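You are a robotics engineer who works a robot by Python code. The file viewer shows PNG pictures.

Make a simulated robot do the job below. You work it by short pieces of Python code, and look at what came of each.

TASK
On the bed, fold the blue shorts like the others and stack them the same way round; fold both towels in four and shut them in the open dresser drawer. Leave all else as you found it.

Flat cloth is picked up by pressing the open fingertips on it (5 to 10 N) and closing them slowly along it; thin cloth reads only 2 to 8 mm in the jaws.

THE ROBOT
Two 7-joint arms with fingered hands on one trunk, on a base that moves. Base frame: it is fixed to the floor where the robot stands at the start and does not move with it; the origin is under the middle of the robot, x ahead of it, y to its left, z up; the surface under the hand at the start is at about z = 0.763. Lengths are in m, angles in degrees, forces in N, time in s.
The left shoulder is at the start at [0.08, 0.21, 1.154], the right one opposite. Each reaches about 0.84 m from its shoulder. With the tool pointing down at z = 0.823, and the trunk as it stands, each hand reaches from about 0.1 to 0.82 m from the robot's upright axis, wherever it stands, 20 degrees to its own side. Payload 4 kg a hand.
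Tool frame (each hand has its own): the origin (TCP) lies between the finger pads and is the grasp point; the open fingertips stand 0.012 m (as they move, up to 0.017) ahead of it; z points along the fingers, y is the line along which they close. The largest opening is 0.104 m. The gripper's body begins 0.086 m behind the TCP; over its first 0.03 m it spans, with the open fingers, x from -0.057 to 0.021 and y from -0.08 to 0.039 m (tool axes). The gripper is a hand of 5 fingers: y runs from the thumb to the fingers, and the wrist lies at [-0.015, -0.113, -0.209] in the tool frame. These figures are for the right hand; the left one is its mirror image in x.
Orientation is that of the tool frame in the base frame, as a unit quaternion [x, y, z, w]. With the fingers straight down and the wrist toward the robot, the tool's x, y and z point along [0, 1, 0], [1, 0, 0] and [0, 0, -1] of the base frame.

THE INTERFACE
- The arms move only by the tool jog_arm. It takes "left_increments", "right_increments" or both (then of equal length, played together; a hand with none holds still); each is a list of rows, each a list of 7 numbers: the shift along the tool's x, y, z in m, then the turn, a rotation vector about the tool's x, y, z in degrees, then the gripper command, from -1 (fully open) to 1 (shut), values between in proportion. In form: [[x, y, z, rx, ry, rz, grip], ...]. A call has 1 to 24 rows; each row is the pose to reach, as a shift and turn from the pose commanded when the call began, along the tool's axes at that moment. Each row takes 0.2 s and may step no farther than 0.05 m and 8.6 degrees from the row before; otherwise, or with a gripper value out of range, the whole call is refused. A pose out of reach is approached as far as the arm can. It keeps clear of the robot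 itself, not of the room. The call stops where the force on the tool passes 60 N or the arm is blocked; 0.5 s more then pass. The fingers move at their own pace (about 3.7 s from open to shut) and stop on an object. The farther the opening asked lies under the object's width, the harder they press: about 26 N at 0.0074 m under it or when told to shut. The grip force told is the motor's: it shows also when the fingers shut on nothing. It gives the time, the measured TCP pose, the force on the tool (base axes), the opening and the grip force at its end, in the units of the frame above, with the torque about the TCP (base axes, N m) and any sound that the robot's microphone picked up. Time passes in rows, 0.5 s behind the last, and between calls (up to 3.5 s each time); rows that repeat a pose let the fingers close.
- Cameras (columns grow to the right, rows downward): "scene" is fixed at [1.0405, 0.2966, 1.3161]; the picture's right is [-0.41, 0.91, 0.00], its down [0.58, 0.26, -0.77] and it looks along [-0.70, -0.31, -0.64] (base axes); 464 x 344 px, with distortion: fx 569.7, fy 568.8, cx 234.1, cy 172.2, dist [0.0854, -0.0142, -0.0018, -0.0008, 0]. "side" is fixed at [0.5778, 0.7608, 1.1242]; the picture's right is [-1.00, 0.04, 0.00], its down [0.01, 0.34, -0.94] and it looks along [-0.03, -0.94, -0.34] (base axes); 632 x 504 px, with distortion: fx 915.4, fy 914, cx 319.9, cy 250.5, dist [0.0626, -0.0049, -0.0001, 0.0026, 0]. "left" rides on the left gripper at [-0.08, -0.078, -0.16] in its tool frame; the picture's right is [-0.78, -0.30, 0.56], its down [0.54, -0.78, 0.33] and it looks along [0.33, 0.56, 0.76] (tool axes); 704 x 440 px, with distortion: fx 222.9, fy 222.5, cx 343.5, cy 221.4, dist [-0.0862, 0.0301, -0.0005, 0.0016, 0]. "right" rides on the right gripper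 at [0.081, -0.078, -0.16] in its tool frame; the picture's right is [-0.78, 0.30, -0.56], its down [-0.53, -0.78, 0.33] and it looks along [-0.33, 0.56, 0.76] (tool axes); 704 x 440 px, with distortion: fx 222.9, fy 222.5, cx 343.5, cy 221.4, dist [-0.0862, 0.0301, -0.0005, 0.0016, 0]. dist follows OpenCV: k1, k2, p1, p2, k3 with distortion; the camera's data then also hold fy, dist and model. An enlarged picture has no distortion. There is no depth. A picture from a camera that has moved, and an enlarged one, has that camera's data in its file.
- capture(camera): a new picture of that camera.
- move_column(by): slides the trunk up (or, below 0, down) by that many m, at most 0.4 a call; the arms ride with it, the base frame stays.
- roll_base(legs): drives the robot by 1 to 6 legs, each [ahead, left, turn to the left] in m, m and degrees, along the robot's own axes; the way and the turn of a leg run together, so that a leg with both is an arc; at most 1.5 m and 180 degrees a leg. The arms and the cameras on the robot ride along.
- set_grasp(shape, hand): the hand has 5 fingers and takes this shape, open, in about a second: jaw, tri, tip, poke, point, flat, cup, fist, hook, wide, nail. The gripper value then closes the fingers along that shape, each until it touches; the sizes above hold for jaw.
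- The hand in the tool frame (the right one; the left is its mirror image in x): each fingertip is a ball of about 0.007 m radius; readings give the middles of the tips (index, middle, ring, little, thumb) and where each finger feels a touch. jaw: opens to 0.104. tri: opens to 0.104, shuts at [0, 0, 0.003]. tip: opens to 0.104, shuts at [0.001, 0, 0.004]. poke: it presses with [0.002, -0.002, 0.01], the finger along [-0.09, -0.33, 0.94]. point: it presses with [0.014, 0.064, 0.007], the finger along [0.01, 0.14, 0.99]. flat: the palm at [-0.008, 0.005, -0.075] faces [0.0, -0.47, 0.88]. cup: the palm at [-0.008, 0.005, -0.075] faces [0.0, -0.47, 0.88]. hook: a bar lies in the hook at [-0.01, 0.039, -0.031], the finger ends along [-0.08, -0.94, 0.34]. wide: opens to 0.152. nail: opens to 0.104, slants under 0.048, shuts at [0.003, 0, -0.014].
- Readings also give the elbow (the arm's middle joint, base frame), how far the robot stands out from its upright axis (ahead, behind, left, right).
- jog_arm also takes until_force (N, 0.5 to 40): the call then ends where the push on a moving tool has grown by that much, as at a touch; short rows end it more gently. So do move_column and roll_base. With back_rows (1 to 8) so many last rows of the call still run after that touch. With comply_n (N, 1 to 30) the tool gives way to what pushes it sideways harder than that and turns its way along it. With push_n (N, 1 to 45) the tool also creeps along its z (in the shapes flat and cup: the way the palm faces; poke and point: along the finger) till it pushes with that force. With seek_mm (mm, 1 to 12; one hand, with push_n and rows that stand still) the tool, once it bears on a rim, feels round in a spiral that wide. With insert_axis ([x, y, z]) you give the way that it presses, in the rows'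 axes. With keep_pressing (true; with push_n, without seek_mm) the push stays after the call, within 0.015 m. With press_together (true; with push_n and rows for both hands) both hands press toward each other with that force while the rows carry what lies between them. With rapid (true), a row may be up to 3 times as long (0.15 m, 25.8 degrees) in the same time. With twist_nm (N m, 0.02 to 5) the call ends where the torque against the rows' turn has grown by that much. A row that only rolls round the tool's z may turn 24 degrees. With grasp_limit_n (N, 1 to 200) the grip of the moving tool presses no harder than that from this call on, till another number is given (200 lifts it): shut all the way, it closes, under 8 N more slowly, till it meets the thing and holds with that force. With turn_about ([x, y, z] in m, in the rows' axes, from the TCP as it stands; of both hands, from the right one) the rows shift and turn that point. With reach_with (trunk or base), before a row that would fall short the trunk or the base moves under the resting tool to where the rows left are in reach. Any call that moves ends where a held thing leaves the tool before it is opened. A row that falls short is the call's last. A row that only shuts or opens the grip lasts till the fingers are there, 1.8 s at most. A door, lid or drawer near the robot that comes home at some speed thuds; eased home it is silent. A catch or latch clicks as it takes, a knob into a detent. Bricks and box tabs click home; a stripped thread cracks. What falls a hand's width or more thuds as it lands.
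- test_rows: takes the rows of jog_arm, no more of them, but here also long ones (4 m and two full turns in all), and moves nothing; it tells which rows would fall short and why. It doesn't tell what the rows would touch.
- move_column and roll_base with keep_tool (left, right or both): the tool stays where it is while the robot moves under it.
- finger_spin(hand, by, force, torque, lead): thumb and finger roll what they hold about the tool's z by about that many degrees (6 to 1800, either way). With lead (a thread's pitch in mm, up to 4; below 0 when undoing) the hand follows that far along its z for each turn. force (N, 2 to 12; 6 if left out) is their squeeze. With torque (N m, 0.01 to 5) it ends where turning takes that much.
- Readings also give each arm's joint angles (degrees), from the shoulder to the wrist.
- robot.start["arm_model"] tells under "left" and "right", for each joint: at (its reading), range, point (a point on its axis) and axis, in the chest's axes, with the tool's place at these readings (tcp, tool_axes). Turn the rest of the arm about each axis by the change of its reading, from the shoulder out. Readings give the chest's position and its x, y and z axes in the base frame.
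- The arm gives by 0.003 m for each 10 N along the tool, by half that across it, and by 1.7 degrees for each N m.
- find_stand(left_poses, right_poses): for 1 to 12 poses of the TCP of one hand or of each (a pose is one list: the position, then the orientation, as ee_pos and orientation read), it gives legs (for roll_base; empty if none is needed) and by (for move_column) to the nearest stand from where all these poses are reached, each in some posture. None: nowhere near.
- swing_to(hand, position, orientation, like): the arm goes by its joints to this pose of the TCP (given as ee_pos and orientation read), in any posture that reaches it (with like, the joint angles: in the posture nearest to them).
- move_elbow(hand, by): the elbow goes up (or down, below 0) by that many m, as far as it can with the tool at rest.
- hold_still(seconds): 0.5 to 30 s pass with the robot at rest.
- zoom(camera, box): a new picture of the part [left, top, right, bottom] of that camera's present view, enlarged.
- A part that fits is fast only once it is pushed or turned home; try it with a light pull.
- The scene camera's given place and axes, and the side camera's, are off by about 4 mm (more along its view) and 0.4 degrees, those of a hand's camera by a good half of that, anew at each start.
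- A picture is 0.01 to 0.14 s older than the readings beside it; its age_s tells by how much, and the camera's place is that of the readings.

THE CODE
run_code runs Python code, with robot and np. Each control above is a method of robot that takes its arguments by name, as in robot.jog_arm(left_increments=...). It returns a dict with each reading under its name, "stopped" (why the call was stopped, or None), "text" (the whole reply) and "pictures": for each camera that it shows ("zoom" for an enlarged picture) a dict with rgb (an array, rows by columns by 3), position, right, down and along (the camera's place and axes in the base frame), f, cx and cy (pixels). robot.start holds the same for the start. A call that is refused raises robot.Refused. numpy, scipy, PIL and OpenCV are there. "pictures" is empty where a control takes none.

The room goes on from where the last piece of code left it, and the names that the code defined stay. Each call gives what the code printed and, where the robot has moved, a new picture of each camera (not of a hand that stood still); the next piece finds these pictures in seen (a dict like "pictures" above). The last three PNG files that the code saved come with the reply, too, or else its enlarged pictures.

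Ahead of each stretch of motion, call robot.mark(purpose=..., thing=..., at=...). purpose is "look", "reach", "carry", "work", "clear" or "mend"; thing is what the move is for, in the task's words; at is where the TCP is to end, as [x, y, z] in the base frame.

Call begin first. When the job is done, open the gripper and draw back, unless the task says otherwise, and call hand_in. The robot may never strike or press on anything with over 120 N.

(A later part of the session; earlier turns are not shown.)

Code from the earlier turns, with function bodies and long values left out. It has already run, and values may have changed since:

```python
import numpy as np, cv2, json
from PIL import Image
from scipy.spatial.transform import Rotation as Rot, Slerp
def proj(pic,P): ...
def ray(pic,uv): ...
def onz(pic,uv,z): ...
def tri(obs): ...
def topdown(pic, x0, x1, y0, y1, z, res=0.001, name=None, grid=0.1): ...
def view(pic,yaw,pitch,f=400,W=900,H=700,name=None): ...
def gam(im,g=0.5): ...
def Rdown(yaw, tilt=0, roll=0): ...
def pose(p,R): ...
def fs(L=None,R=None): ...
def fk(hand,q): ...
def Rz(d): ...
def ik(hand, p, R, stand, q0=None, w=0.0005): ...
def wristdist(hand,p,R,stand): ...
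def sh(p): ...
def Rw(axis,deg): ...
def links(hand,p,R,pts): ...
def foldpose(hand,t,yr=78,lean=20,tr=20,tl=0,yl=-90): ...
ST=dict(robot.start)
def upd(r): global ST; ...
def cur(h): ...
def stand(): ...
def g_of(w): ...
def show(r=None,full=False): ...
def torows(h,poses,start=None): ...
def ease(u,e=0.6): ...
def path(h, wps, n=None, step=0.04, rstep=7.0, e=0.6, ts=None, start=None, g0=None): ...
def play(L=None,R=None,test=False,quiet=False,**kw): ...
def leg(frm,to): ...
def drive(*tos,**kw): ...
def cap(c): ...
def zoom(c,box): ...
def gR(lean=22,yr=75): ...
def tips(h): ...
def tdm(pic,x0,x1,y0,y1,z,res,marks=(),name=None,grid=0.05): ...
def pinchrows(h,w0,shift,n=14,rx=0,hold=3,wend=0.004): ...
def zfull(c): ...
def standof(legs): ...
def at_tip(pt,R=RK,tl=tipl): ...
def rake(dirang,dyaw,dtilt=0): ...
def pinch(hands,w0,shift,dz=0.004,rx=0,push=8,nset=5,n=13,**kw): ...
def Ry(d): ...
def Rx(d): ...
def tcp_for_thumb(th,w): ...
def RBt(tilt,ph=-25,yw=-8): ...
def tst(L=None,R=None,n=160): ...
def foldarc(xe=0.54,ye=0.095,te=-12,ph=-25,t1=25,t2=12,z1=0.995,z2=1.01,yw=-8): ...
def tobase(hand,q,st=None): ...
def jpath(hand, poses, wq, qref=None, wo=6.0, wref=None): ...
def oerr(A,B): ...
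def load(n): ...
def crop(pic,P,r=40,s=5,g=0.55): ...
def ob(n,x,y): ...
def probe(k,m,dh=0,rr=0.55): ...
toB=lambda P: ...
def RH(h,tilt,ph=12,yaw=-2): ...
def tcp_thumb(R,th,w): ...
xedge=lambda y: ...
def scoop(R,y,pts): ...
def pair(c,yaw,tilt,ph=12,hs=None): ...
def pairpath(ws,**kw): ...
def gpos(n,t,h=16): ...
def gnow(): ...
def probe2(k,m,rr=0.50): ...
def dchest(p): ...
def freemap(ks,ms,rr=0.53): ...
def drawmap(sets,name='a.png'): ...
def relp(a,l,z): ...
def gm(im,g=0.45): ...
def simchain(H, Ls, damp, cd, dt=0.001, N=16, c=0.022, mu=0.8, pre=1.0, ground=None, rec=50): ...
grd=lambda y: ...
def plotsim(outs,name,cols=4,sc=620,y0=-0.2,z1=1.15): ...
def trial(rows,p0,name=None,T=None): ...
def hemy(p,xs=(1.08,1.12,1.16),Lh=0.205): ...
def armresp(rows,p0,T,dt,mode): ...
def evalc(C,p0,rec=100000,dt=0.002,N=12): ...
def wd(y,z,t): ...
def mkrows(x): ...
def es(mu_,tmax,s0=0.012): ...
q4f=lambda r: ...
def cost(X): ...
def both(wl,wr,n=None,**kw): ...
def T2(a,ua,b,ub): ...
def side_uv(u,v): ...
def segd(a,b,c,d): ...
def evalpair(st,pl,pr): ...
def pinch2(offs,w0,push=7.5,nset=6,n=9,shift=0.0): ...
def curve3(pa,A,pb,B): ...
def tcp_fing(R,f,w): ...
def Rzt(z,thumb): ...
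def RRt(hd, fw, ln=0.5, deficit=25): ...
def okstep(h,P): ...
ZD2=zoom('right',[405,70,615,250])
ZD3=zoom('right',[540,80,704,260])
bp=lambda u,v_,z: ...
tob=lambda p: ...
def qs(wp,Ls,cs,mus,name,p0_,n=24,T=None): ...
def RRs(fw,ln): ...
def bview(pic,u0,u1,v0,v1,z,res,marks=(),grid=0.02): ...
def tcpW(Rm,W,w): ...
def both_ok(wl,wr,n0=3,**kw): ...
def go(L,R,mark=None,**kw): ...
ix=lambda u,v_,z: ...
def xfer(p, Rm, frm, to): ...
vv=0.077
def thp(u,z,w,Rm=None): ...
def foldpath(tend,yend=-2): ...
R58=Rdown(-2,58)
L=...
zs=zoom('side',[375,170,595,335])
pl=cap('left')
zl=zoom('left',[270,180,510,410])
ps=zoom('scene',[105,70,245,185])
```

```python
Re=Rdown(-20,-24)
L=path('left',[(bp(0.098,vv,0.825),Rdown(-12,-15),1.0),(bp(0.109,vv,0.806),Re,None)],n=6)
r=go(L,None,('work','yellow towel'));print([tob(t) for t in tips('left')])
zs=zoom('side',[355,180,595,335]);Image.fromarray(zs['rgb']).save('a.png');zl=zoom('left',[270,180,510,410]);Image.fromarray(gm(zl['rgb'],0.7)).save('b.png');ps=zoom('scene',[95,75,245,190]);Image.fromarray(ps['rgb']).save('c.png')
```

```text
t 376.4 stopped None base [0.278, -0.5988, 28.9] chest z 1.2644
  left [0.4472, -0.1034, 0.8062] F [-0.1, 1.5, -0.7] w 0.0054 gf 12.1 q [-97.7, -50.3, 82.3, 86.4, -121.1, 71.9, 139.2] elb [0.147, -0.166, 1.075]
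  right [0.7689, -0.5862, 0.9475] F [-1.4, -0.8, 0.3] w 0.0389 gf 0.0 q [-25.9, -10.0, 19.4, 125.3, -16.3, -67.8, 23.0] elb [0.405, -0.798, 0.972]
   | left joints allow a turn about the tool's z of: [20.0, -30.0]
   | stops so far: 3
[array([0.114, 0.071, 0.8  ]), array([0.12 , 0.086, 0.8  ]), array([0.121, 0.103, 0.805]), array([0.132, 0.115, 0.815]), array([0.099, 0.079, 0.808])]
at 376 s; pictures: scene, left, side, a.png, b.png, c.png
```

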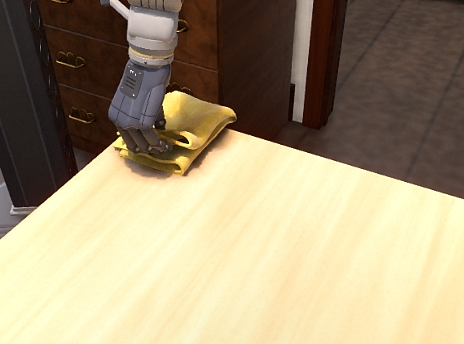

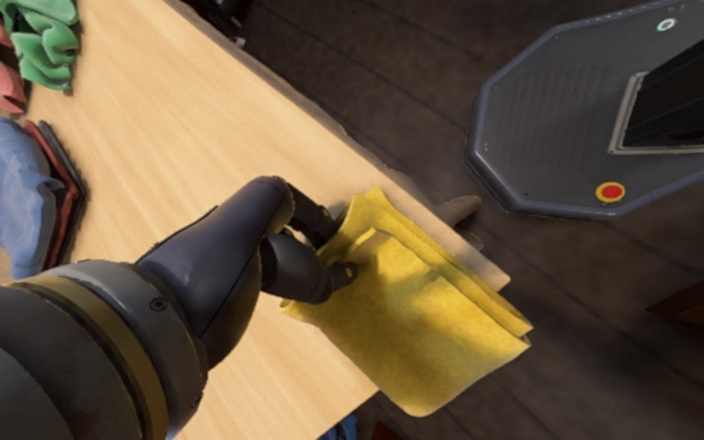

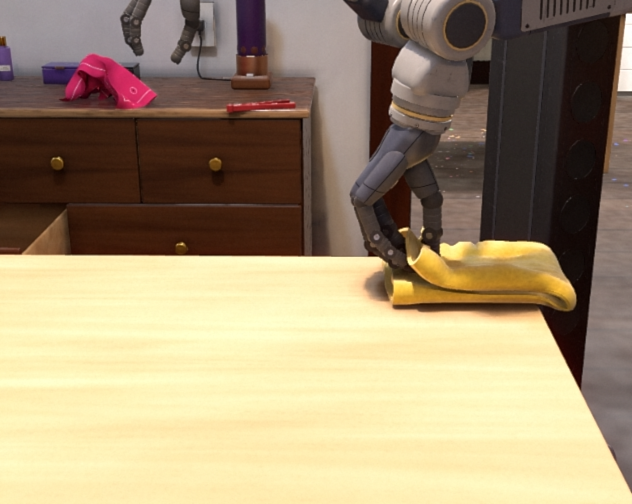

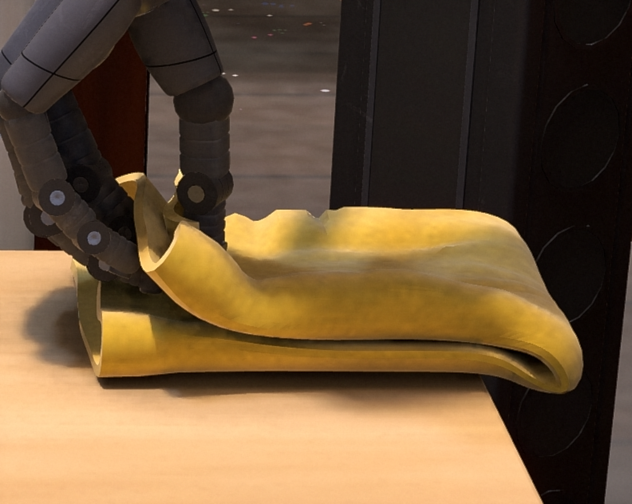

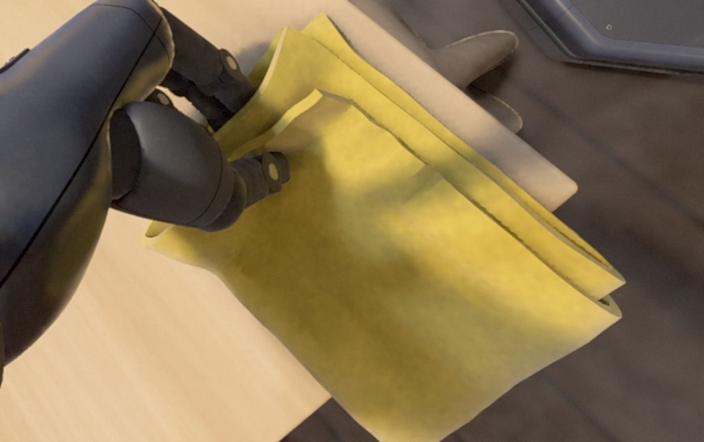

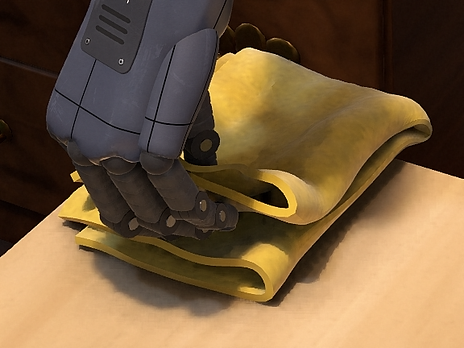

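```python
L=[]
for u,z,w,t in [(0.119,0.80,0.011,-24),(0.124,0.80,0.017,-24),(0.130,0.80,0.023,-23),(0.137,0.80,0.029,-22),(0.144,0.801,0.035,-21),(0.151,0.803,0.041,-19),(0.158,0.809,0.047,-16),(0.163,0.822,0.053,-12),(0.163,0.842,0.059,-7),(0.155,0.865,0.065,-1),(0.14,0.885,0.068,5)]:
    Rm=Rdown(-20+0.45*(t+24),t);L.append((tcp_fing(Rm,bp(u,0.076,z),w),Rm,g_of(w)))
print(okstep('left',L))
r=go(L,None,('clear','yellow towel'))
zs=zoom('side',[355,190,595,335]);Image.fromarray(zs['rgb']).save('a.png');pl=cap('left');ps=zoom('scene',[95,75,245,190]);Image.fromarray(ps['rgb']).save('c.png')
Image.fromarray(np.hstack([bview(p,-0.07,0.2,-0.02,0.19,0.795,0.0005) for p in (ps,pl)])).save('b.png')
```

```text
True
t 379.1 stopped None base [0.278, -0.5988, 28.9] chest z 1.2639
  left [0.4366, -0.1016, 0.8842] F [-1.9, 0.3, 0.0] w 0.0664 gf 0.0 q [-67.7, -43.7, 86.1, 99.3, -103.3, 67.0, 125.6] elb [0.075, -0.261, 1.048]
  right [0.7694, -0.5858, 0.9472] F [-1.1, -0.8, 1.9] w 0.0389 gf 0.0 q [-25.9, -9.8, 19.5, 125.3, -16.2, -67.9, 22.8] elb [0.405, -0.797, 0.972]
   | left joints allow a turn about the tool's z of: [80.0, -50.0]
   | stops so far: 3
at 379 s; pictures: scene, left, side, a.png, c.png, b.png
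```

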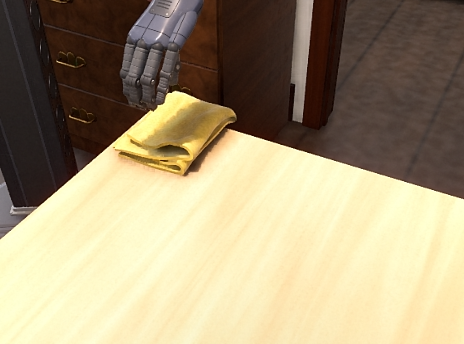

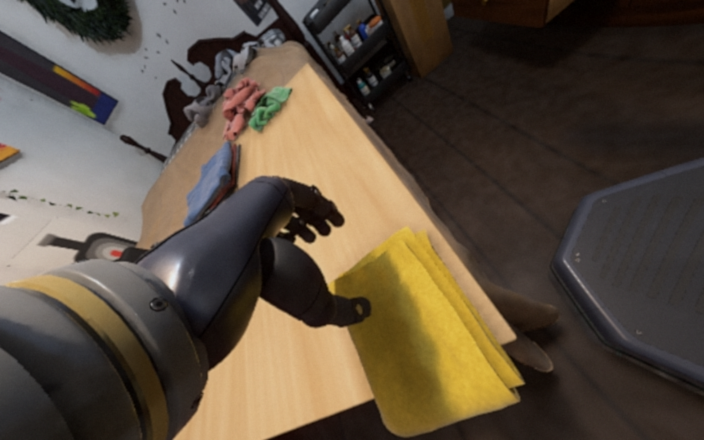

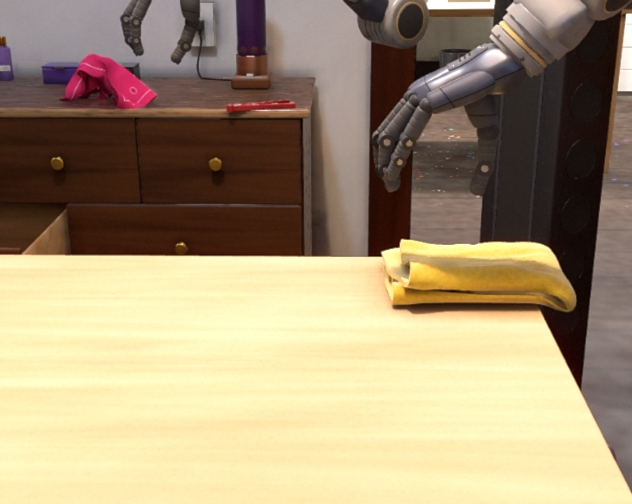

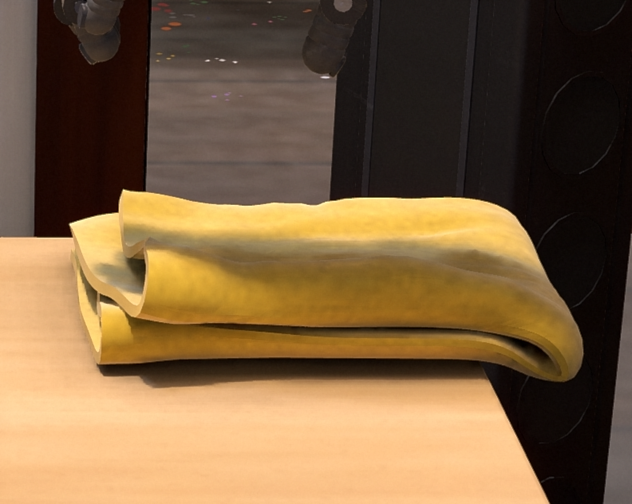

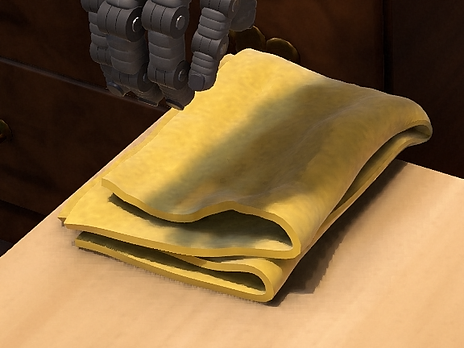

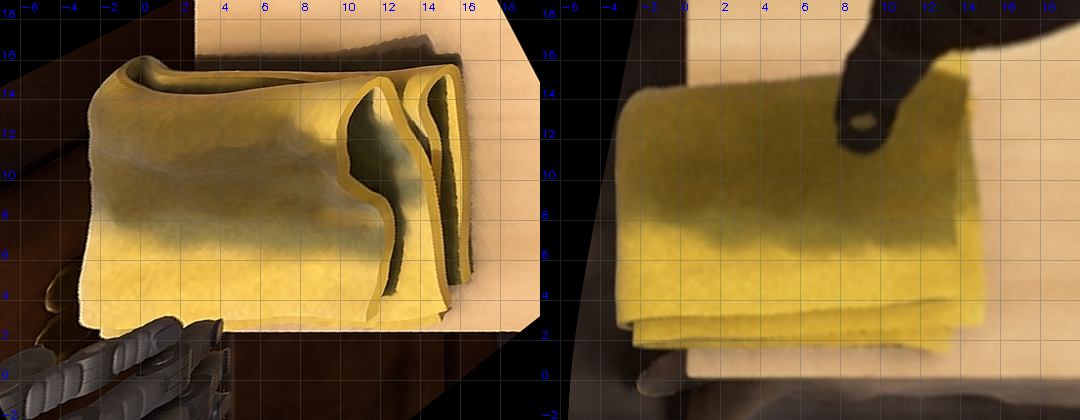

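```python
D={}
for nm,a_,b_ in [('front top far',(154,130),(306,74)),('front top near',(391,340),(388,323)),('front bot near',(315,391),(257,376)),('front bot far',(128,203),(216,158)),('knob',(224,268),(267,222)),('near side at carcass',(531,250),(653,377)),('far side at carcass',(288,80),(525,112)),('floor back far',(286,134),(470,189)),('shirt back far',(317,177),(462,239)),('collar far',(345,190),(486,266)),('collar near',(401,232),(514,333)),('label',(360,217),(475,296))]:
    p,e=tri([(ZD2,a_),(ZD3,b_)]);D[nm]=p;print(nm,np.round(p,3),np.round(e[0],4))
zf=D['floor back far'][2]
print('floor back near',onz(ZD2,(472,277),zf),'shirt back near',onz(ZD2,(420,257),zf+0.004))
def dview(pic,z,marks=()): return tdm(pic,1.0,1.75,-1.5,-0.95,z,0.001,marks=marks)
Image.fromarray(np.hstack([gm(dview(ZD2,zf+0.003),0.6),gm(dview(ZD3,zf+0.003),0.6)])).save('a.png')
```

```text
front top far [ 1.681 -1.062  0.491] 0.0008
front top near [ 1.132 -1.023  0.493] 0.0039
front bot near [ 1.137 -1.028  0.283] 0.0007
front bot far [ 1.702 -1.082  0.265] 0.0004
knob [ 1.399 -1.011  0.394] 0.0025
near side at carcass [ 1.115 -1.357  0.468] 0.0001
far side at carcass [ 1.642 -1.403  0.467] 0.0048
floor back far [ 1.617 -1.478  0.311] 0.0041
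shirt back far [ 1.484 -1.423  0.311] 0.0025
collar far [ 1.423 -1.439  0.31 ] 0.003
collar near [ 1.282 -1.436  0.305] 0.0023
label [ 1.357 -1.409  0.303] 0.002
floor back near [[ 1.13344737 -1.43428754  0.31098872]] shirt back near [[ 1.21927602 -1.39559955  0.31498872]]
at 379 s; pictures: a.png
```

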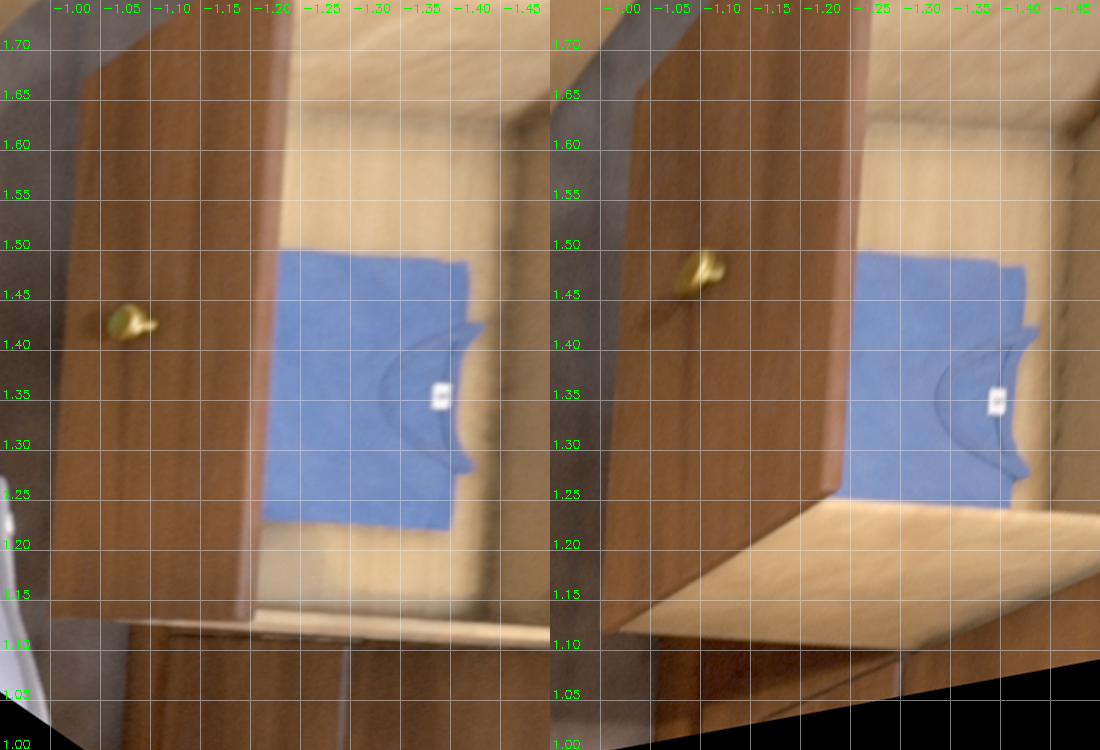

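```python
vv=0.082;R54=Rdown(-2,54)
L=path('left',[(bp(0.03,0.08,0.895),Rdown(-5,28),g_of(0.075)),thp(-0.075,0.80,0.075,Rdown(-2,46)),thp(-0.062,0.76,0.075,R54),thp(-0.034,0.749,0.075,R54),thp(-0.011,0.752,0.07,R58),thp(-0.012,0.775,0.055,R58)],step=0.032,rstep=6)
print(len(L),np.round([tob(a+b@[0,-(0.052*(1-g)/2+0.007),0.003])[[0,2]] for a,b,g in L],3).tolist())
L=path('left',[(bp(0.03,0.08,0.895),Rdown(-5,28),g_of(0.075)),thp(-0.075,0.80,0.075,Rdown(-2,46)),thp(-0.062,0.76,0.075,R54),thp(-0.034,0.749,0.075,R54),thp(-0.011,0.752,0.07,R58),thp(-0.012,0.775,0.055,R58)],n=18,ts=[4,8,10,11.5,13,15.5],e=0.3)
print(okstep('left',L),np.round([tob(a+b@[0,-(0.052*(1-g)/2+0.007),0.003])[[0,2]] for a,b,g in L],3).tolist());print(tst(L,None,300))
```

```text
15 [[0.053, 0.879], [0.046, 0.88], [0.036, 0.879], [0.024, 0.878], [0.009, 0.875], [-0.007, 0.872], [-0.03, 0.86], [-0.058, 0.836], [-0.074, 0.809], [-0.071, 0.783], [-0.062, 0.76], [-0.041, 0.75], [-0.018, 0.75], [-0.01, 0.758], [-0.012, 0.775]]
True [[0.048, 0.879], [0.036, 0.88], [0.023, 0.878], [0.009, 0.876], [-0.005, 0.872], [-0.023, 0.865], [-0.045, 0.849], [-0.065, 0.827], [-0.075, 0.805], [-0.072, 0.784], [-0.064, 0.763], [-0.05, 0.753], [-0.031, 0.749], [-0.015, 0.751], [-0.01, 0.754], [-0.01, 0.76], [-0.01, 0.768], [-0.012, 0.775]]
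every row is in reach
at 379 s; pictures: scene, side
```

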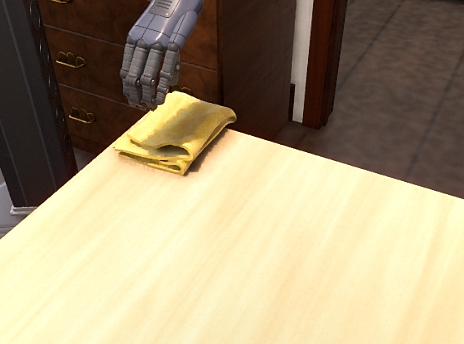

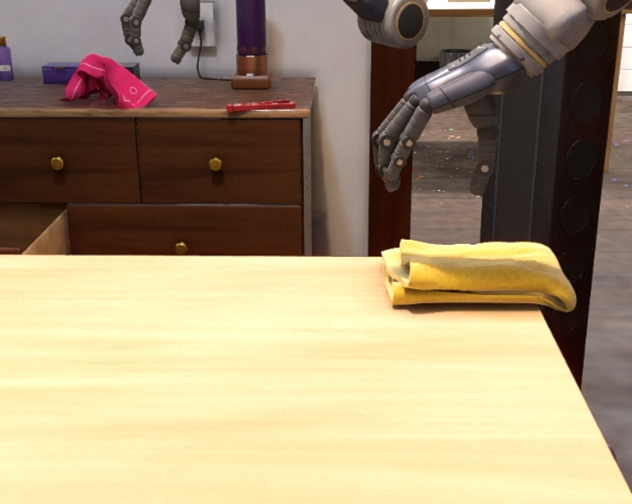

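```python
L=path('left',[(bp(0.03,0.08,0.895),Rdown(-5,28),g_of(0.075)),thp(-0.075,0.80,0.075,Rdown(-2,46)),thp(-0.062,0.76,0.075,R54),thp(-0.034,0.749,0.075,R54),thp(-0.013,0.752,0.07,R58),thp(-0.013,0.78,0.052,R58)],n=19,ts=[4,8,10,11.5,13,16.5],e=0.3)
r=go(L,None,('reach','yellow towel'));print([tob(t) for t in tips('left')])
zl=zoom('left',[280,190,450,340]);zs=zoom('side',[470,195,630,335]);Image.fromarray(gm(zl['rgb'],0.6)).save('b.png');Image.fromarray(zs['rgb']).save('c.png')
```

```text
t 383.5 stopped None base [0.278, -0.5988, 28.9] chest z 1.2636
  left [0.3392, -0.0921, 0.8097] F [-2.1, -0.6, 0.0] w 0.0522 gf 0.0 q [-61.5, -30.2, 99.5, 37.7, -51.1, 99.3, 50.7] elb [0.114, -0.312, 1.003]
  right [0.7688, -0.5861, 0.9475] F [-0.1, 0.0, 2.4] w 0.0389 gf 0.1 q [-25.9, -9.8, 19.5, 125.3, -16.2, -67.9, 22.8] elb [0.405, -0.797, 0.971]
   | left joints allow a turn about the tool's z of: [360.0, -100.0]
   | stops so far: 3
[array([0.021, 0.077, 0.836]), array([0.022, 0.094, 0.837]), array([0.019, 0.11 , 0.838]), array([0.009, 0.124, 0.845]), array([-0.015,  0.082,  0.779])]
at 383 s; pictures: scene, left, side, b.png, c.png
```

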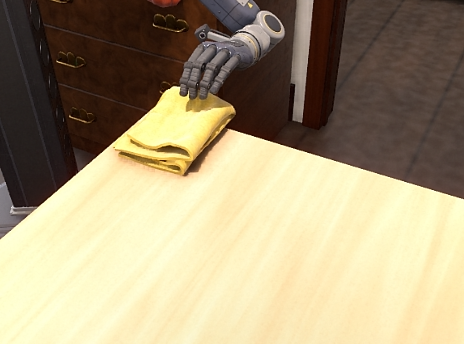

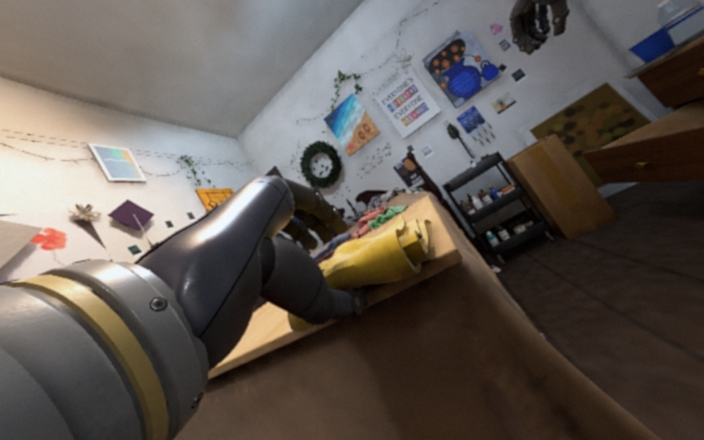

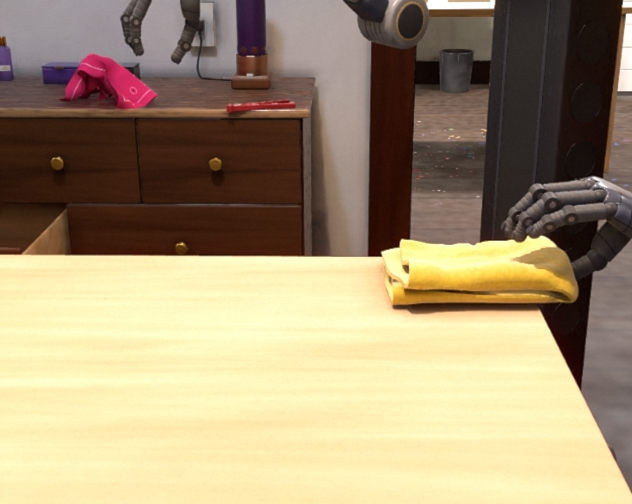

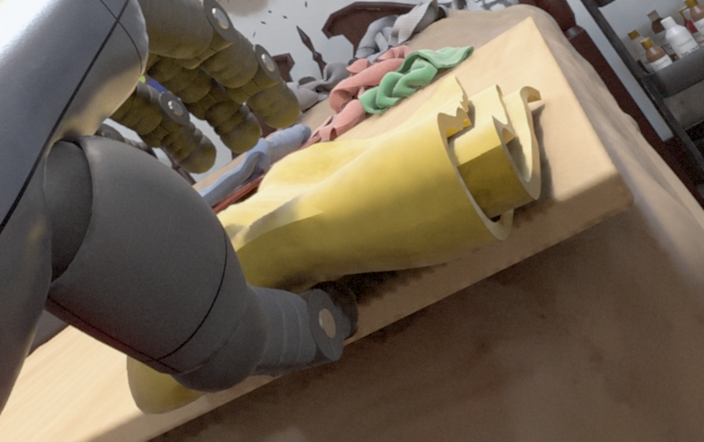

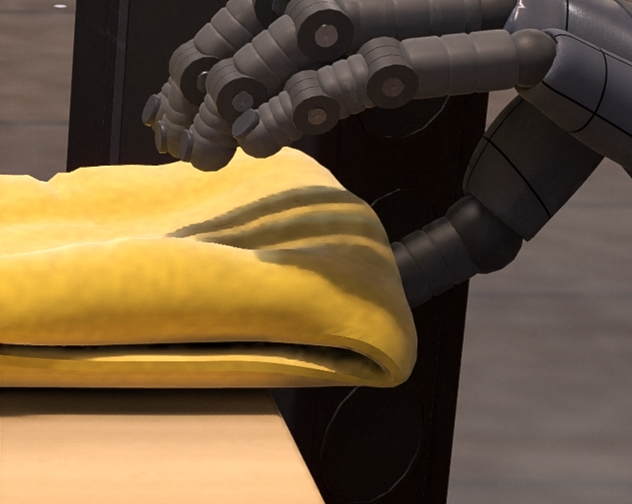

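```python
L=path('left',[thp(-0.009,0.785,0.042,R58),thp(-0.002,0.786,0.026,R58),thp(0.001,0.787,0.010,R58)],n=8,e=0);L+=[(L[-1][0],R58,1.0)]*2
r=go(L,None,('reach','yellow towel'),grasp_limit_n=14);print(ST['left_fingertips'])
zl=zoom('left',[280,190,450,340]);zs=zoom('side',[370,195,630,335]);Image.fromarray(gm(zl['rgb'],0.6)).save('b.png');Image.fromarray(zs['rgb']).save('c.png')
hd=stand()[2];print(np.round(Rz(-hd)@(cur('left')[0]-[*stand()[:2],0]),3))
for a1,l1,t1,y1 in [(0.40,0.33,40,-20),(0.45,0.30,45,-15),(0.36,0.28,40,-10),(0.34,0.24,35,-5)]:
    W=[(cur('left')[0]+[0,0,0.08],R58,1.0),(relp(a1,l1,0.96),Rdown(hd+y1,t1),None),(relp(0.50,0.21,0.98),Rdown(hd,20),None),(relp(0.62,0.21,0.9),Rdown(hd,5),None),(relp(0.56,0.21,0.68),Rdown(hd,0),None)]
    L=path('left',W,n=24);o_,Q=jpath('left',L,[.005]*7);print(a1,l1,tst(L,None,150),np.round(Q[[5,9,13,17,23]]).tolist())
```

```text
t 386.1 stopped None base [0.278, -0.5988, 28.9] chest z 1.2637
  left [0.3431, -0.0926, 0.7985] F [-2.7, -0.1, -0.1] w 0.0076 gf 13.7 q [-65.0, -30.3, 100.1, 33.7, -49.7, 99.5, 48.0] elb [0.118, -0.304, 1.003]
  right [0.7688, -0.5861, 0.9475] F [0.0, 0.0, 2.4] w 0.0389 gf 0.2 q [-25.9, -9.8, 19.5, 125.3, -16.2, -67.9, 22.8] elb [0.405, -0.797, 0.971]
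   | left_mean force: [-2.6, -0.15, -0.08]
   | right_mean force: [-0.04, 0.06, 2.41]
   | left joints allow a turn about the tool's z of: [360.0, -100.0]
   | stops so far: 3
[[-0.0064, 0.0099, 0.0039], [0.0112, 0.0104, 0.0043], [0.0284, 0.0062, 0.0009], [0.0417, 0.0063, -0.0113], [-0.0005, -0.0123, 0.0023]]
[0.302 0.412 0.798]
0.4 0.33 left hand would fall short: row 12, 13, 14, 15, 16, 17, 18, 19, 20, 21, 22, 23, 24 (row 12: joint 5 at its end (1 is at the shoulder); short by 0.016  [[-30.0, -27.0, 83.0, 83.0, -64.0, 82.0, 81.0], [-26.0, -20.0, 53.0, 120.0, -122.0, 49.0, 138.0], [16.0, 19.0, -11.0, 97.0, -164.0, 67.0, 172.0], [15.0, 26.0, -15.0, 69.0, -164.0, 55.0, 172.0], [18.0, 19.0, -21.0, 52.0, -164.0, 32.0, 172.0]]
0.45 0.3 left hand would fall short: row 14, 15, 16, 17, 18, 19, 20, 21, 22, 23, 24 (row 14: joint 1 at its end (1 is at the shoulder); short by 0.036 m and 4. [[-29.0, -25.0, 82.0, 82.0, -63.0, 82.0, 79.0], [-24.0, -19.0, 49.0, 113.0, -110.0, 40.0, 124.0], [18.0, 14.0, -12.0, 105.0, -164.0, 68.0, 172.0], [15.0, 27.0, -14.0, 70.0, -164.0, 56.0, 172.0], [18.0, 19.0, -21.0, 52.0, -164.0, 32.0, 172.0]]
0.36 0.28 left hand would fall short: row 13, 14, 15, 16, 17, 18, 19, 20, 21, 22, 23, 24 (row 13: joint 1 at its end (1 is at the shoulder); short by 0.012 m an [[-15.0, -29.0, 69.0, 88.0, -62.0, 79.0, 80.0], [5.0, -27.0, 21.0, 127.0, -128.0, 42.0, 136.0], [17.0, 19.0, -12.0, 99.0, -164.0, 67.0, 172.0], [15.0, 26.0, -14.0, 69.0, -164.0, 55.0, 172.0], [18.0, 19.0, -21.0, 52.0, -164.0, 32.0, 172.0]]
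0.34 0.24 left hand would fall short: row 14, 15, 16, 17, 18, 19, 20, 21, 22, 23, 24 (row 14: joint 1 at its end (1 is at the shoulder); short by 0.047 m and 4. [[-11.0, -32.0, 65.0, 91.0, -62.0, 77.0, 80.0], [24.0, -38.0, 3.0, 133.0, -130.0, 39.0, 128.0], [20.0, 16.0, -14.0, 103.0, -164.0, 67.0, 172.0], [15.0, 27.0, -14.0, 70.0, -164.0, 56.0, 172.0], [18.0, 19.0, -21.0, 52.0, -164.0, 32.0, 172.0]]
at 386 s; pictures: scene, left, side, b.png, c.png
```

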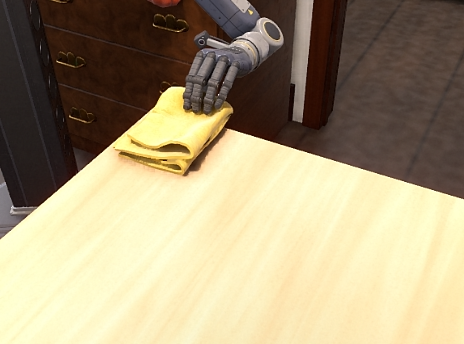

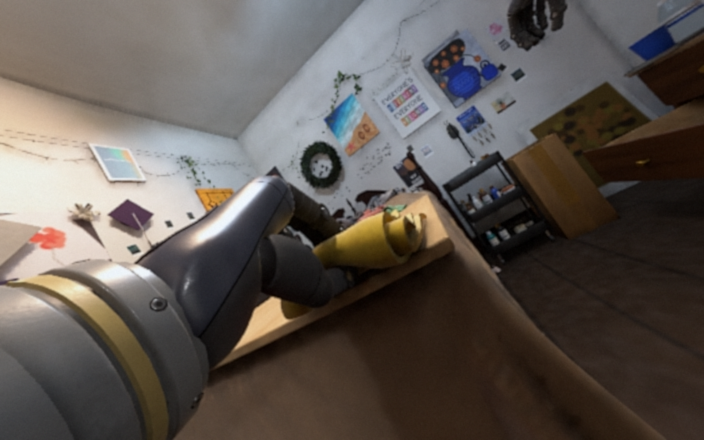

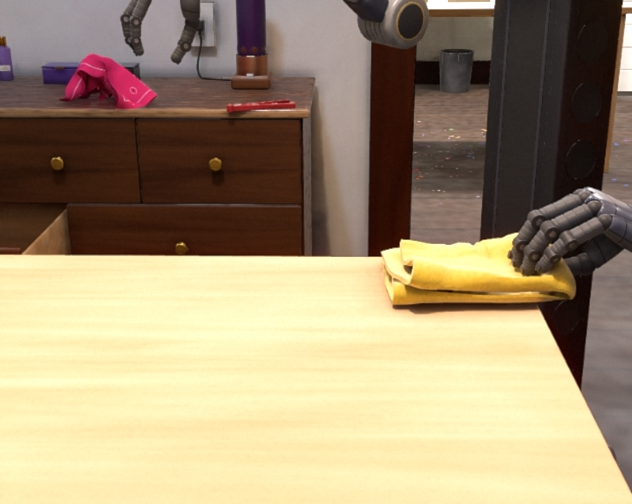

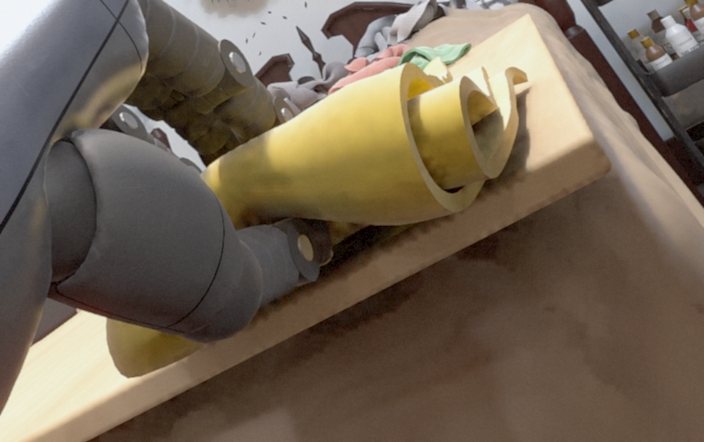

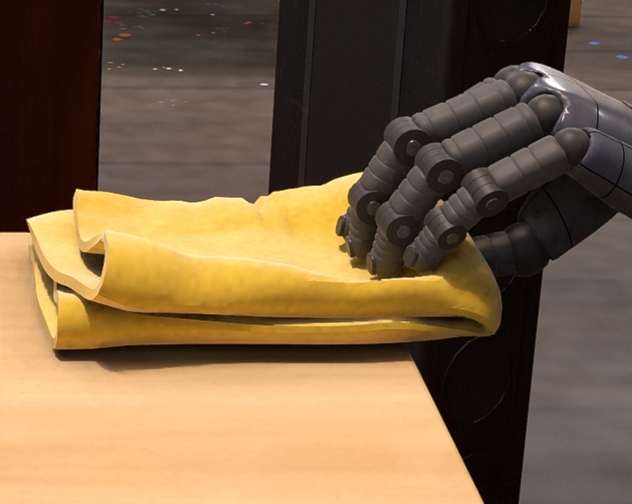

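```python
L=path('left',[(cur('left')[0]+[0.012,0,0.05],R58,1.0),(cur('left')[0]+[0.05,-0.01,0.19],Rdown(3,50),None)],n=7)
o_,Q=jpath('left',L,[.005]*7);qa=Q[-1];print(tst(L,None,150),np.round(qa))
pc=relp(0.50,0.20,1.0);Rc=Rdown(hd,25)
qb,e,a_,P=ik('left',pc,Rc,stand(),q0=np.array([0,15,0,115,0,-70,0.]));print(np.round(qb),e)
for s in np.linspace(0,1,9):
    p,Rm=tobase('left',qa+(qb-qa)*s);print(np.round(p,2),'z',np.round(Rm[:,2],2),'y',np.round(Rm[:,1],2))
```

```text
every row is in reach [-30. -30.  84.  97. -64.  77.  94.]
[  1.   2.   1. 121.   2. -60.  -1.] 1.3425356208560375e-07
[ 0.39 -0.1   0.99] z [ 0.77  0.05 -0.64] y [0.64 0.04 0.77]
[ 0.44 -0.07  1.03] z [ 0.84  0.27 -0.47] y [0.47 0.04 0.88]
[ 0.47 -0.04  1.06] z [ 0.82  0.46 -0.34] y [0.33 0.09 0.94]
[ 0.49 -0.02  1.07] z [ 0.74  0.6  -0.31] y [0.24 0.19 0.95]
[ 0.51 -0.01  1.07] z [ 0.64  0.67 -0.38] y [0.21 0.33 0.92]
[ 0.53 -0.02  1.05] z [ 0.57  0.64 -0.52] y [0.25 0.47 0.85]
[ 0.57 -0.05  1.03] z [ 0.52  0.52 -0.68] y [0.37 0.58 0.73]
[ 0.6  -0.11  1.01] z [ 0.46  0.36 -0.81] y [0.57 0.58 0.58]
[ 0.62 -0.18  1.  ] z [ 0.37  0.2  -0.91] y [0.79 0.44 0.42]
at 386 s; pictures: scene, side
```

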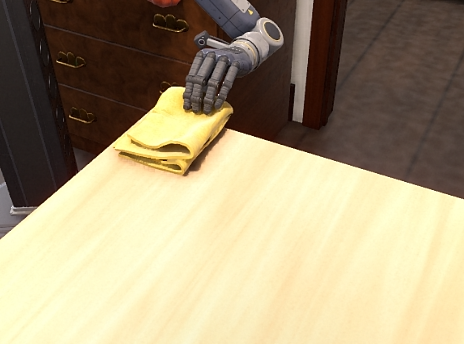

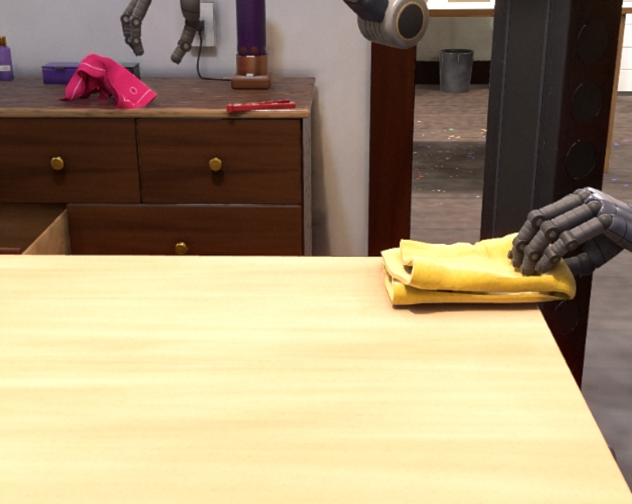

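```python
r=go(L,None,('carry','yellow towel',(1.47,-1.2,0.35)))
if r and not r['stopped']:
    r=upd(robot.swing_to(hand='left',position=[float(x) for x in pc],orientation=[float(x) for x in Rot.from_matrix(Rc).as_quat()],like=[float(x) for x in qb]));show(r)
```

```text
t 388.2 stopped None base [0.278, -0.5988, 28.9] chest z 1.2642
  left [0.3936, -0.1016, 0.9887] F [-1.4, 0.8, -1.2] w 0.0029 gf 13.5 q [-29.6, -26.6, 86.4, 96.6, -67.2, 80.2, 95.1] elb [0.114, -0.394, 0.997]
  right [0.7689, -0.5862, 0.9474] F [0.3, -0.4, 2.2] w 0.0389 gf 0.0 q [-25.9, -9.8, 19.5, 125.2, -16.2, -67.8, 22.9] elb [0.405, -0.798, 0.972]
   | left joints allow a turn about the tool's z of: [280.0, -60.0]
   | stops so far: 3
Traceback (most recent call last):
  File "code191", line 3, in <module>
    r=upd(robot.swing_to(hand='left',position=[float(x) for x in pc],orientation=[float(x) for x in Rot.from_matrix(Rc).as_quat()],like=[float(x) for x in qb]));show(r)
          ~~~~~~~~~~~~~~^^^^^^^^^^^^^^^^^^^^^^^^^^^^^^^^^^^^^^^^^^^^^^^^^^^^^^^^^^^^^^^^^^^^^^^^^^^^^^^^^^^^^^^^^^^^^^^^^^^^^^^^^^^^^^^^^^^^^^^^^^^^^^^^^^^^^^^
Refused: it found no way there; nothing moved
at 388 s; pictures: scene, left, side
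```

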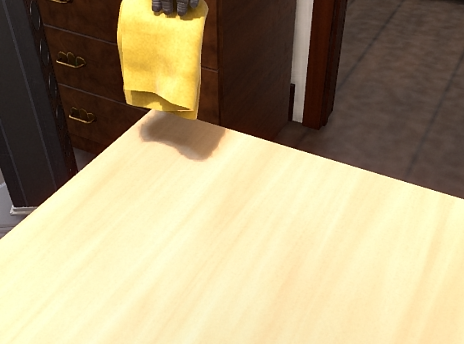

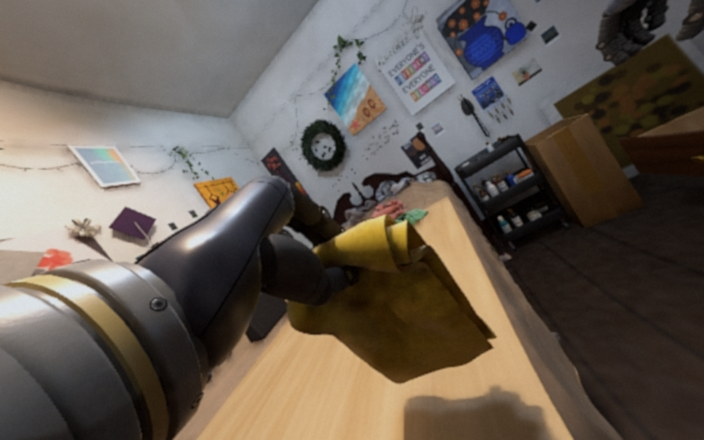

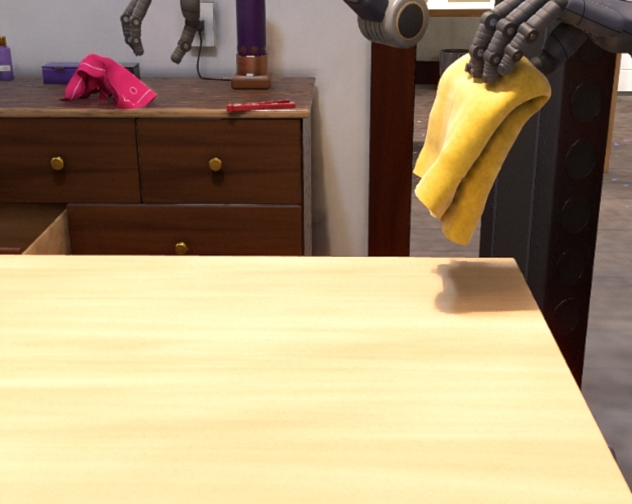

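```python
print(ST['left_fingertips'])
qa=np.array(ST['left_joint angles'])
def swing(h,q):
    p,Rm=tobase(h,q);return upd(robot.swing_to(hand=h,position=[float(x) for x in p],orientation=[float(x) for x in Rot.from_matrix(Rm).as_quat()],like=[float(x) for x in q]))
for s in (0.8,0.72):
    q=qa+(qb-qa)*s;print(np.round(q),np.round(tobase('left',q)[0],3))
    try:
        r=swing('left',q);show(r);break
    except robot.Refused as e: print(s,e)
```

```text
[[-0.0062, 0.0098, 0.0047], [0.0113, 0.0091, 0.004], [0.028, 0.0038, 0.0008], [0.0421, 0.0044, -0.0117], [-0.0002, -0.013, 0.0027]]
[ -5.  -4.  18. 116. -12. -32.  18.] [ 0.58  -0.066  1.027]
0.8 it found no way there; nothing moved
[ -8.  -6.  25. 114. -18. -21.  26.] [ 0.557 -0.035  1.042]
0.72 it found no way there; nothing moved
at 393 s; pictures: scene, side
```

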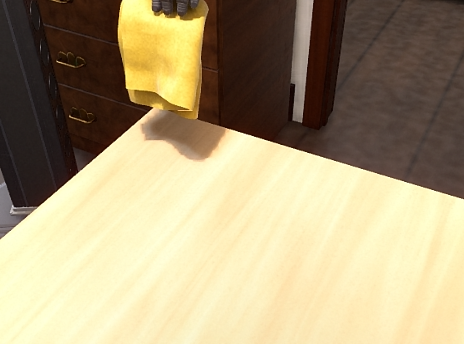

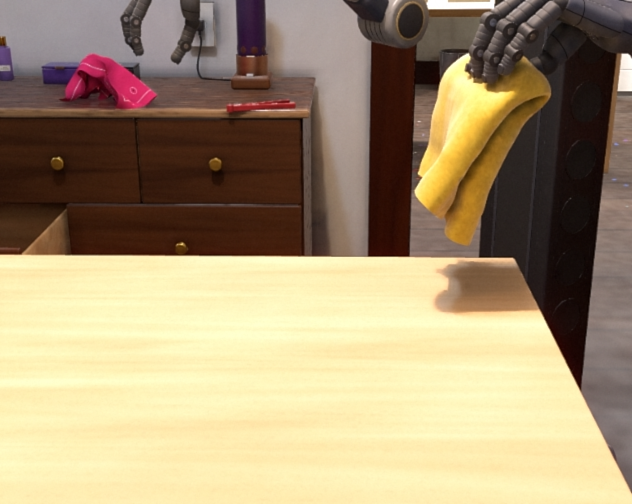

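```python
p0_,R0_=cur('left');a0,b0=tobase('left',qa)
def jrows(h,qs_,g):
    p0_,R0_=cur(h);a0,b0=tobase(h,np.array(ST[h+'_joint angles']));out=[]
    for q in qs_:
        a,b=tobase(h,q);out.append((a+p0_-a0,R0_@b0.T@b,g))
    return out
tail=[(relp(0.58,0.21,0.95),Rdown(hd,0),1.0),(relp(0.60,0.21,0.8),Rdown(hd,-15),1.0),(relp(0.50,0.21,0.9),Rdown(hd,-15),1.0)]
res={}
for dy in (-12,-6,0,6,12,18):
    n=19;ss=ease(np.arange(1,n+1)/n,0.4);P=jrows('left',[qa+(qb-qa)*s for s in ss],1.0)
    P=[(a,Rz(dy*np.sin(np.pi*s))@b,g) for (a,b,g),s in zip(P,ss)]
    t=tst(P+tail,None,130);res[dy]=(P,t);o_,Q=jpath('left',P,[.005]*7);print(dy,okstep('left',P),t,np.round(Q[-1]))
```

```text
-12 True left hand would fall short: row 20, 21, 22 (row 20: joint 1 at its end (1 is at the shoulder); short by 0.078 m and 22.0 degrees;  [-107.  -57.   74.  121.    1.  -59.   65.]
-6 True left hand would fall short: row 20, 21, 22 (row 20: joint 1 at its end (1 is at the shoulder); short by 0.078 m and 22.0 degrees;  [-103.  -43.   79.  121.    1.  -59.   48.]
0 True every row is in reach [-39.   2.  41. 121.   2. -60.  -3.]
6 True every row is in reach [ 27.   2. -26. 121.   2. -60.  -1.]
12 True left hand would fall short: row 20, 21, 22 (row 20: joint 1 at its end (1 is at the shoulder); short by 0.084 m and 24.0 degrees;  [102. -13. -93. 121.   1. -61. -16.]
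18 False left hand would fall short: row 20, 21, 22 (row 20: joint 1 at its end (1 is at the shoulder); short by 0.084 m and 24.0 degrees;  [102. -24. -87. 121.   1. -61. -28.]
at 393 s; pictures: scene, side
```

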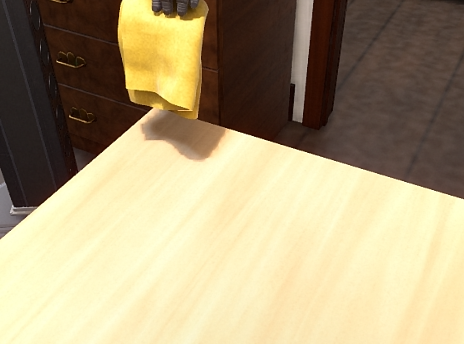

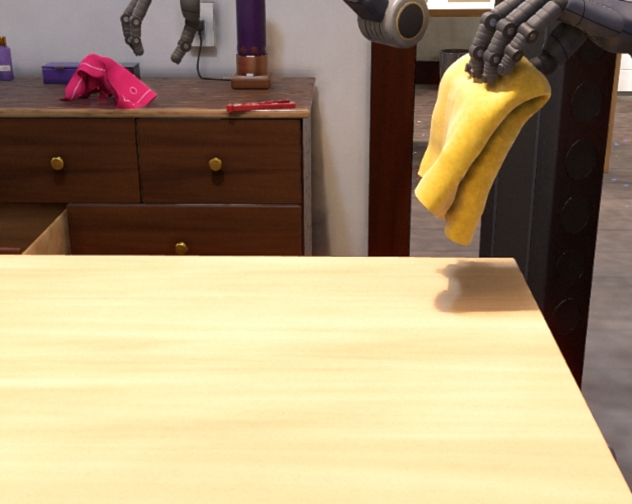

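```python
n=19;ss=ease(np.arange(1,n+1)/n,0.4);P=jrows('left',[qa+(qb-qa)*s for s in ss],1.0);fwd=Rz(hd)@[1,0,0]
P=[(a+fwd*0.05*max(0,(s-0.7)/0.3)**1.5,Rz(3*np.sin(np.pi*s))@b,g) for (a,b,g),s in zip(P,ss)]
t=tst(P+tail,None,130);print(t,okstep('left',P))
if 'every row' in t:
    robot.mark(purpose='carry',thing='yellow towel',at=[1.47,-1.2,0.35]);r=play(P,None)
```

```text
every row is in reach True
t 396.8 stopped None base [0.278, -0.5988, 28.9] chest z 1.2638
  left [0.6687, -0.1569, 0.9983] F [-0.7, 1.6, -0.4] w 0.0009 gf 13.7 q [-6.0, 11.0, 8.3, 111.2, 1.6, -60.2, -3.0] elb [0.285, -0.364, 0.966]
  right [0.7694, -0.5868, 0.9472] F [-0.3, -0.7, 1.7] w 0.0389 gf 0.0 q [-25.9, -9.9, 19.4, 125.4, -16.2, -67.9, 22.9] elb [0.405, -0.798, 0.972]
   | left joints allow a turn about the tool's z of: [220.0, -210.0]
   | stops so far: 3
at 397 s; pictures: scene, left, side
```

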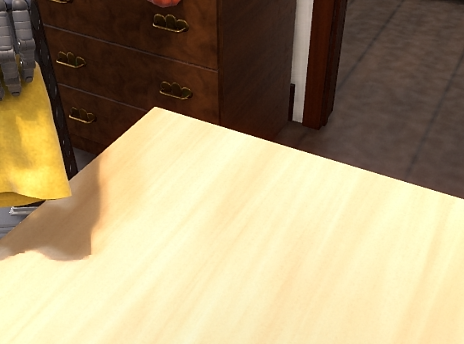

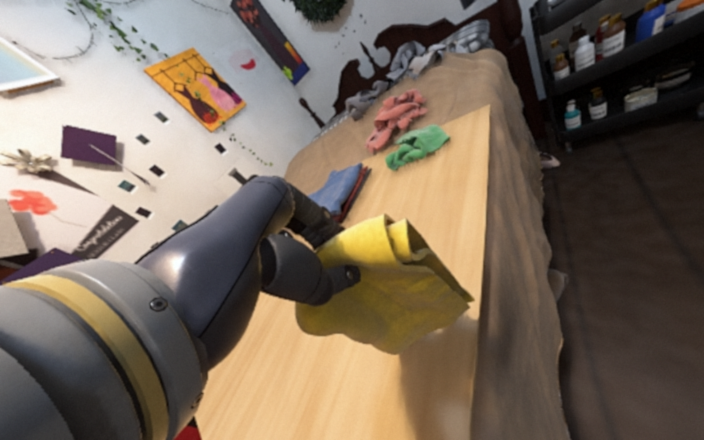

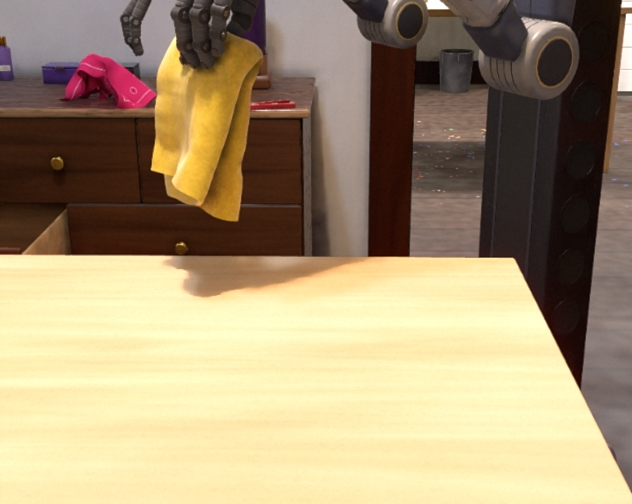

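```python
print(ST['left_fingertips'])
robot.mark(purpose='carry',thing='yellow towel',at=[1.48,-1.2,0.35])
r=drive((0.80,-0.74,-33.0),(1.315,-0.675,-94.0))
```

```text
[[-0.0071, 0.0074, 0.0047], [0.0105, 0.0066, 0.0045], [0.0284, 0.002, 0.001], [0.0421, 0.0034, -0.0121], [-0.002, -0.0137, 0.0044]]
t 404.0 stopped None base [1.3129, -0.7117, -97.3] chest z 1.2638
  left [1.4451, -1.2859, 0.9975] F [0.0, -0.4, -0.7] w 0.0004 gf 13.9 q [-5.9, 11.0, 8.3, 111.0, 1.6, -60.2, -3.1] elb [1.501, -0.853, 0.966]
  right [1.0373, -1.1146, 0.9472] F [-1.1, 0.0, -0.2] w 0.0389 gf 0.1 q [-25.9, -9.9, 19.4, 125.4, -16.2, -67.9, 22.9] elb [1.08, -0.695, 0.972]
   | stops so far: 3
   | cut short: leg 1, 2
at 404 s; pictures: scene, right, left, side
```

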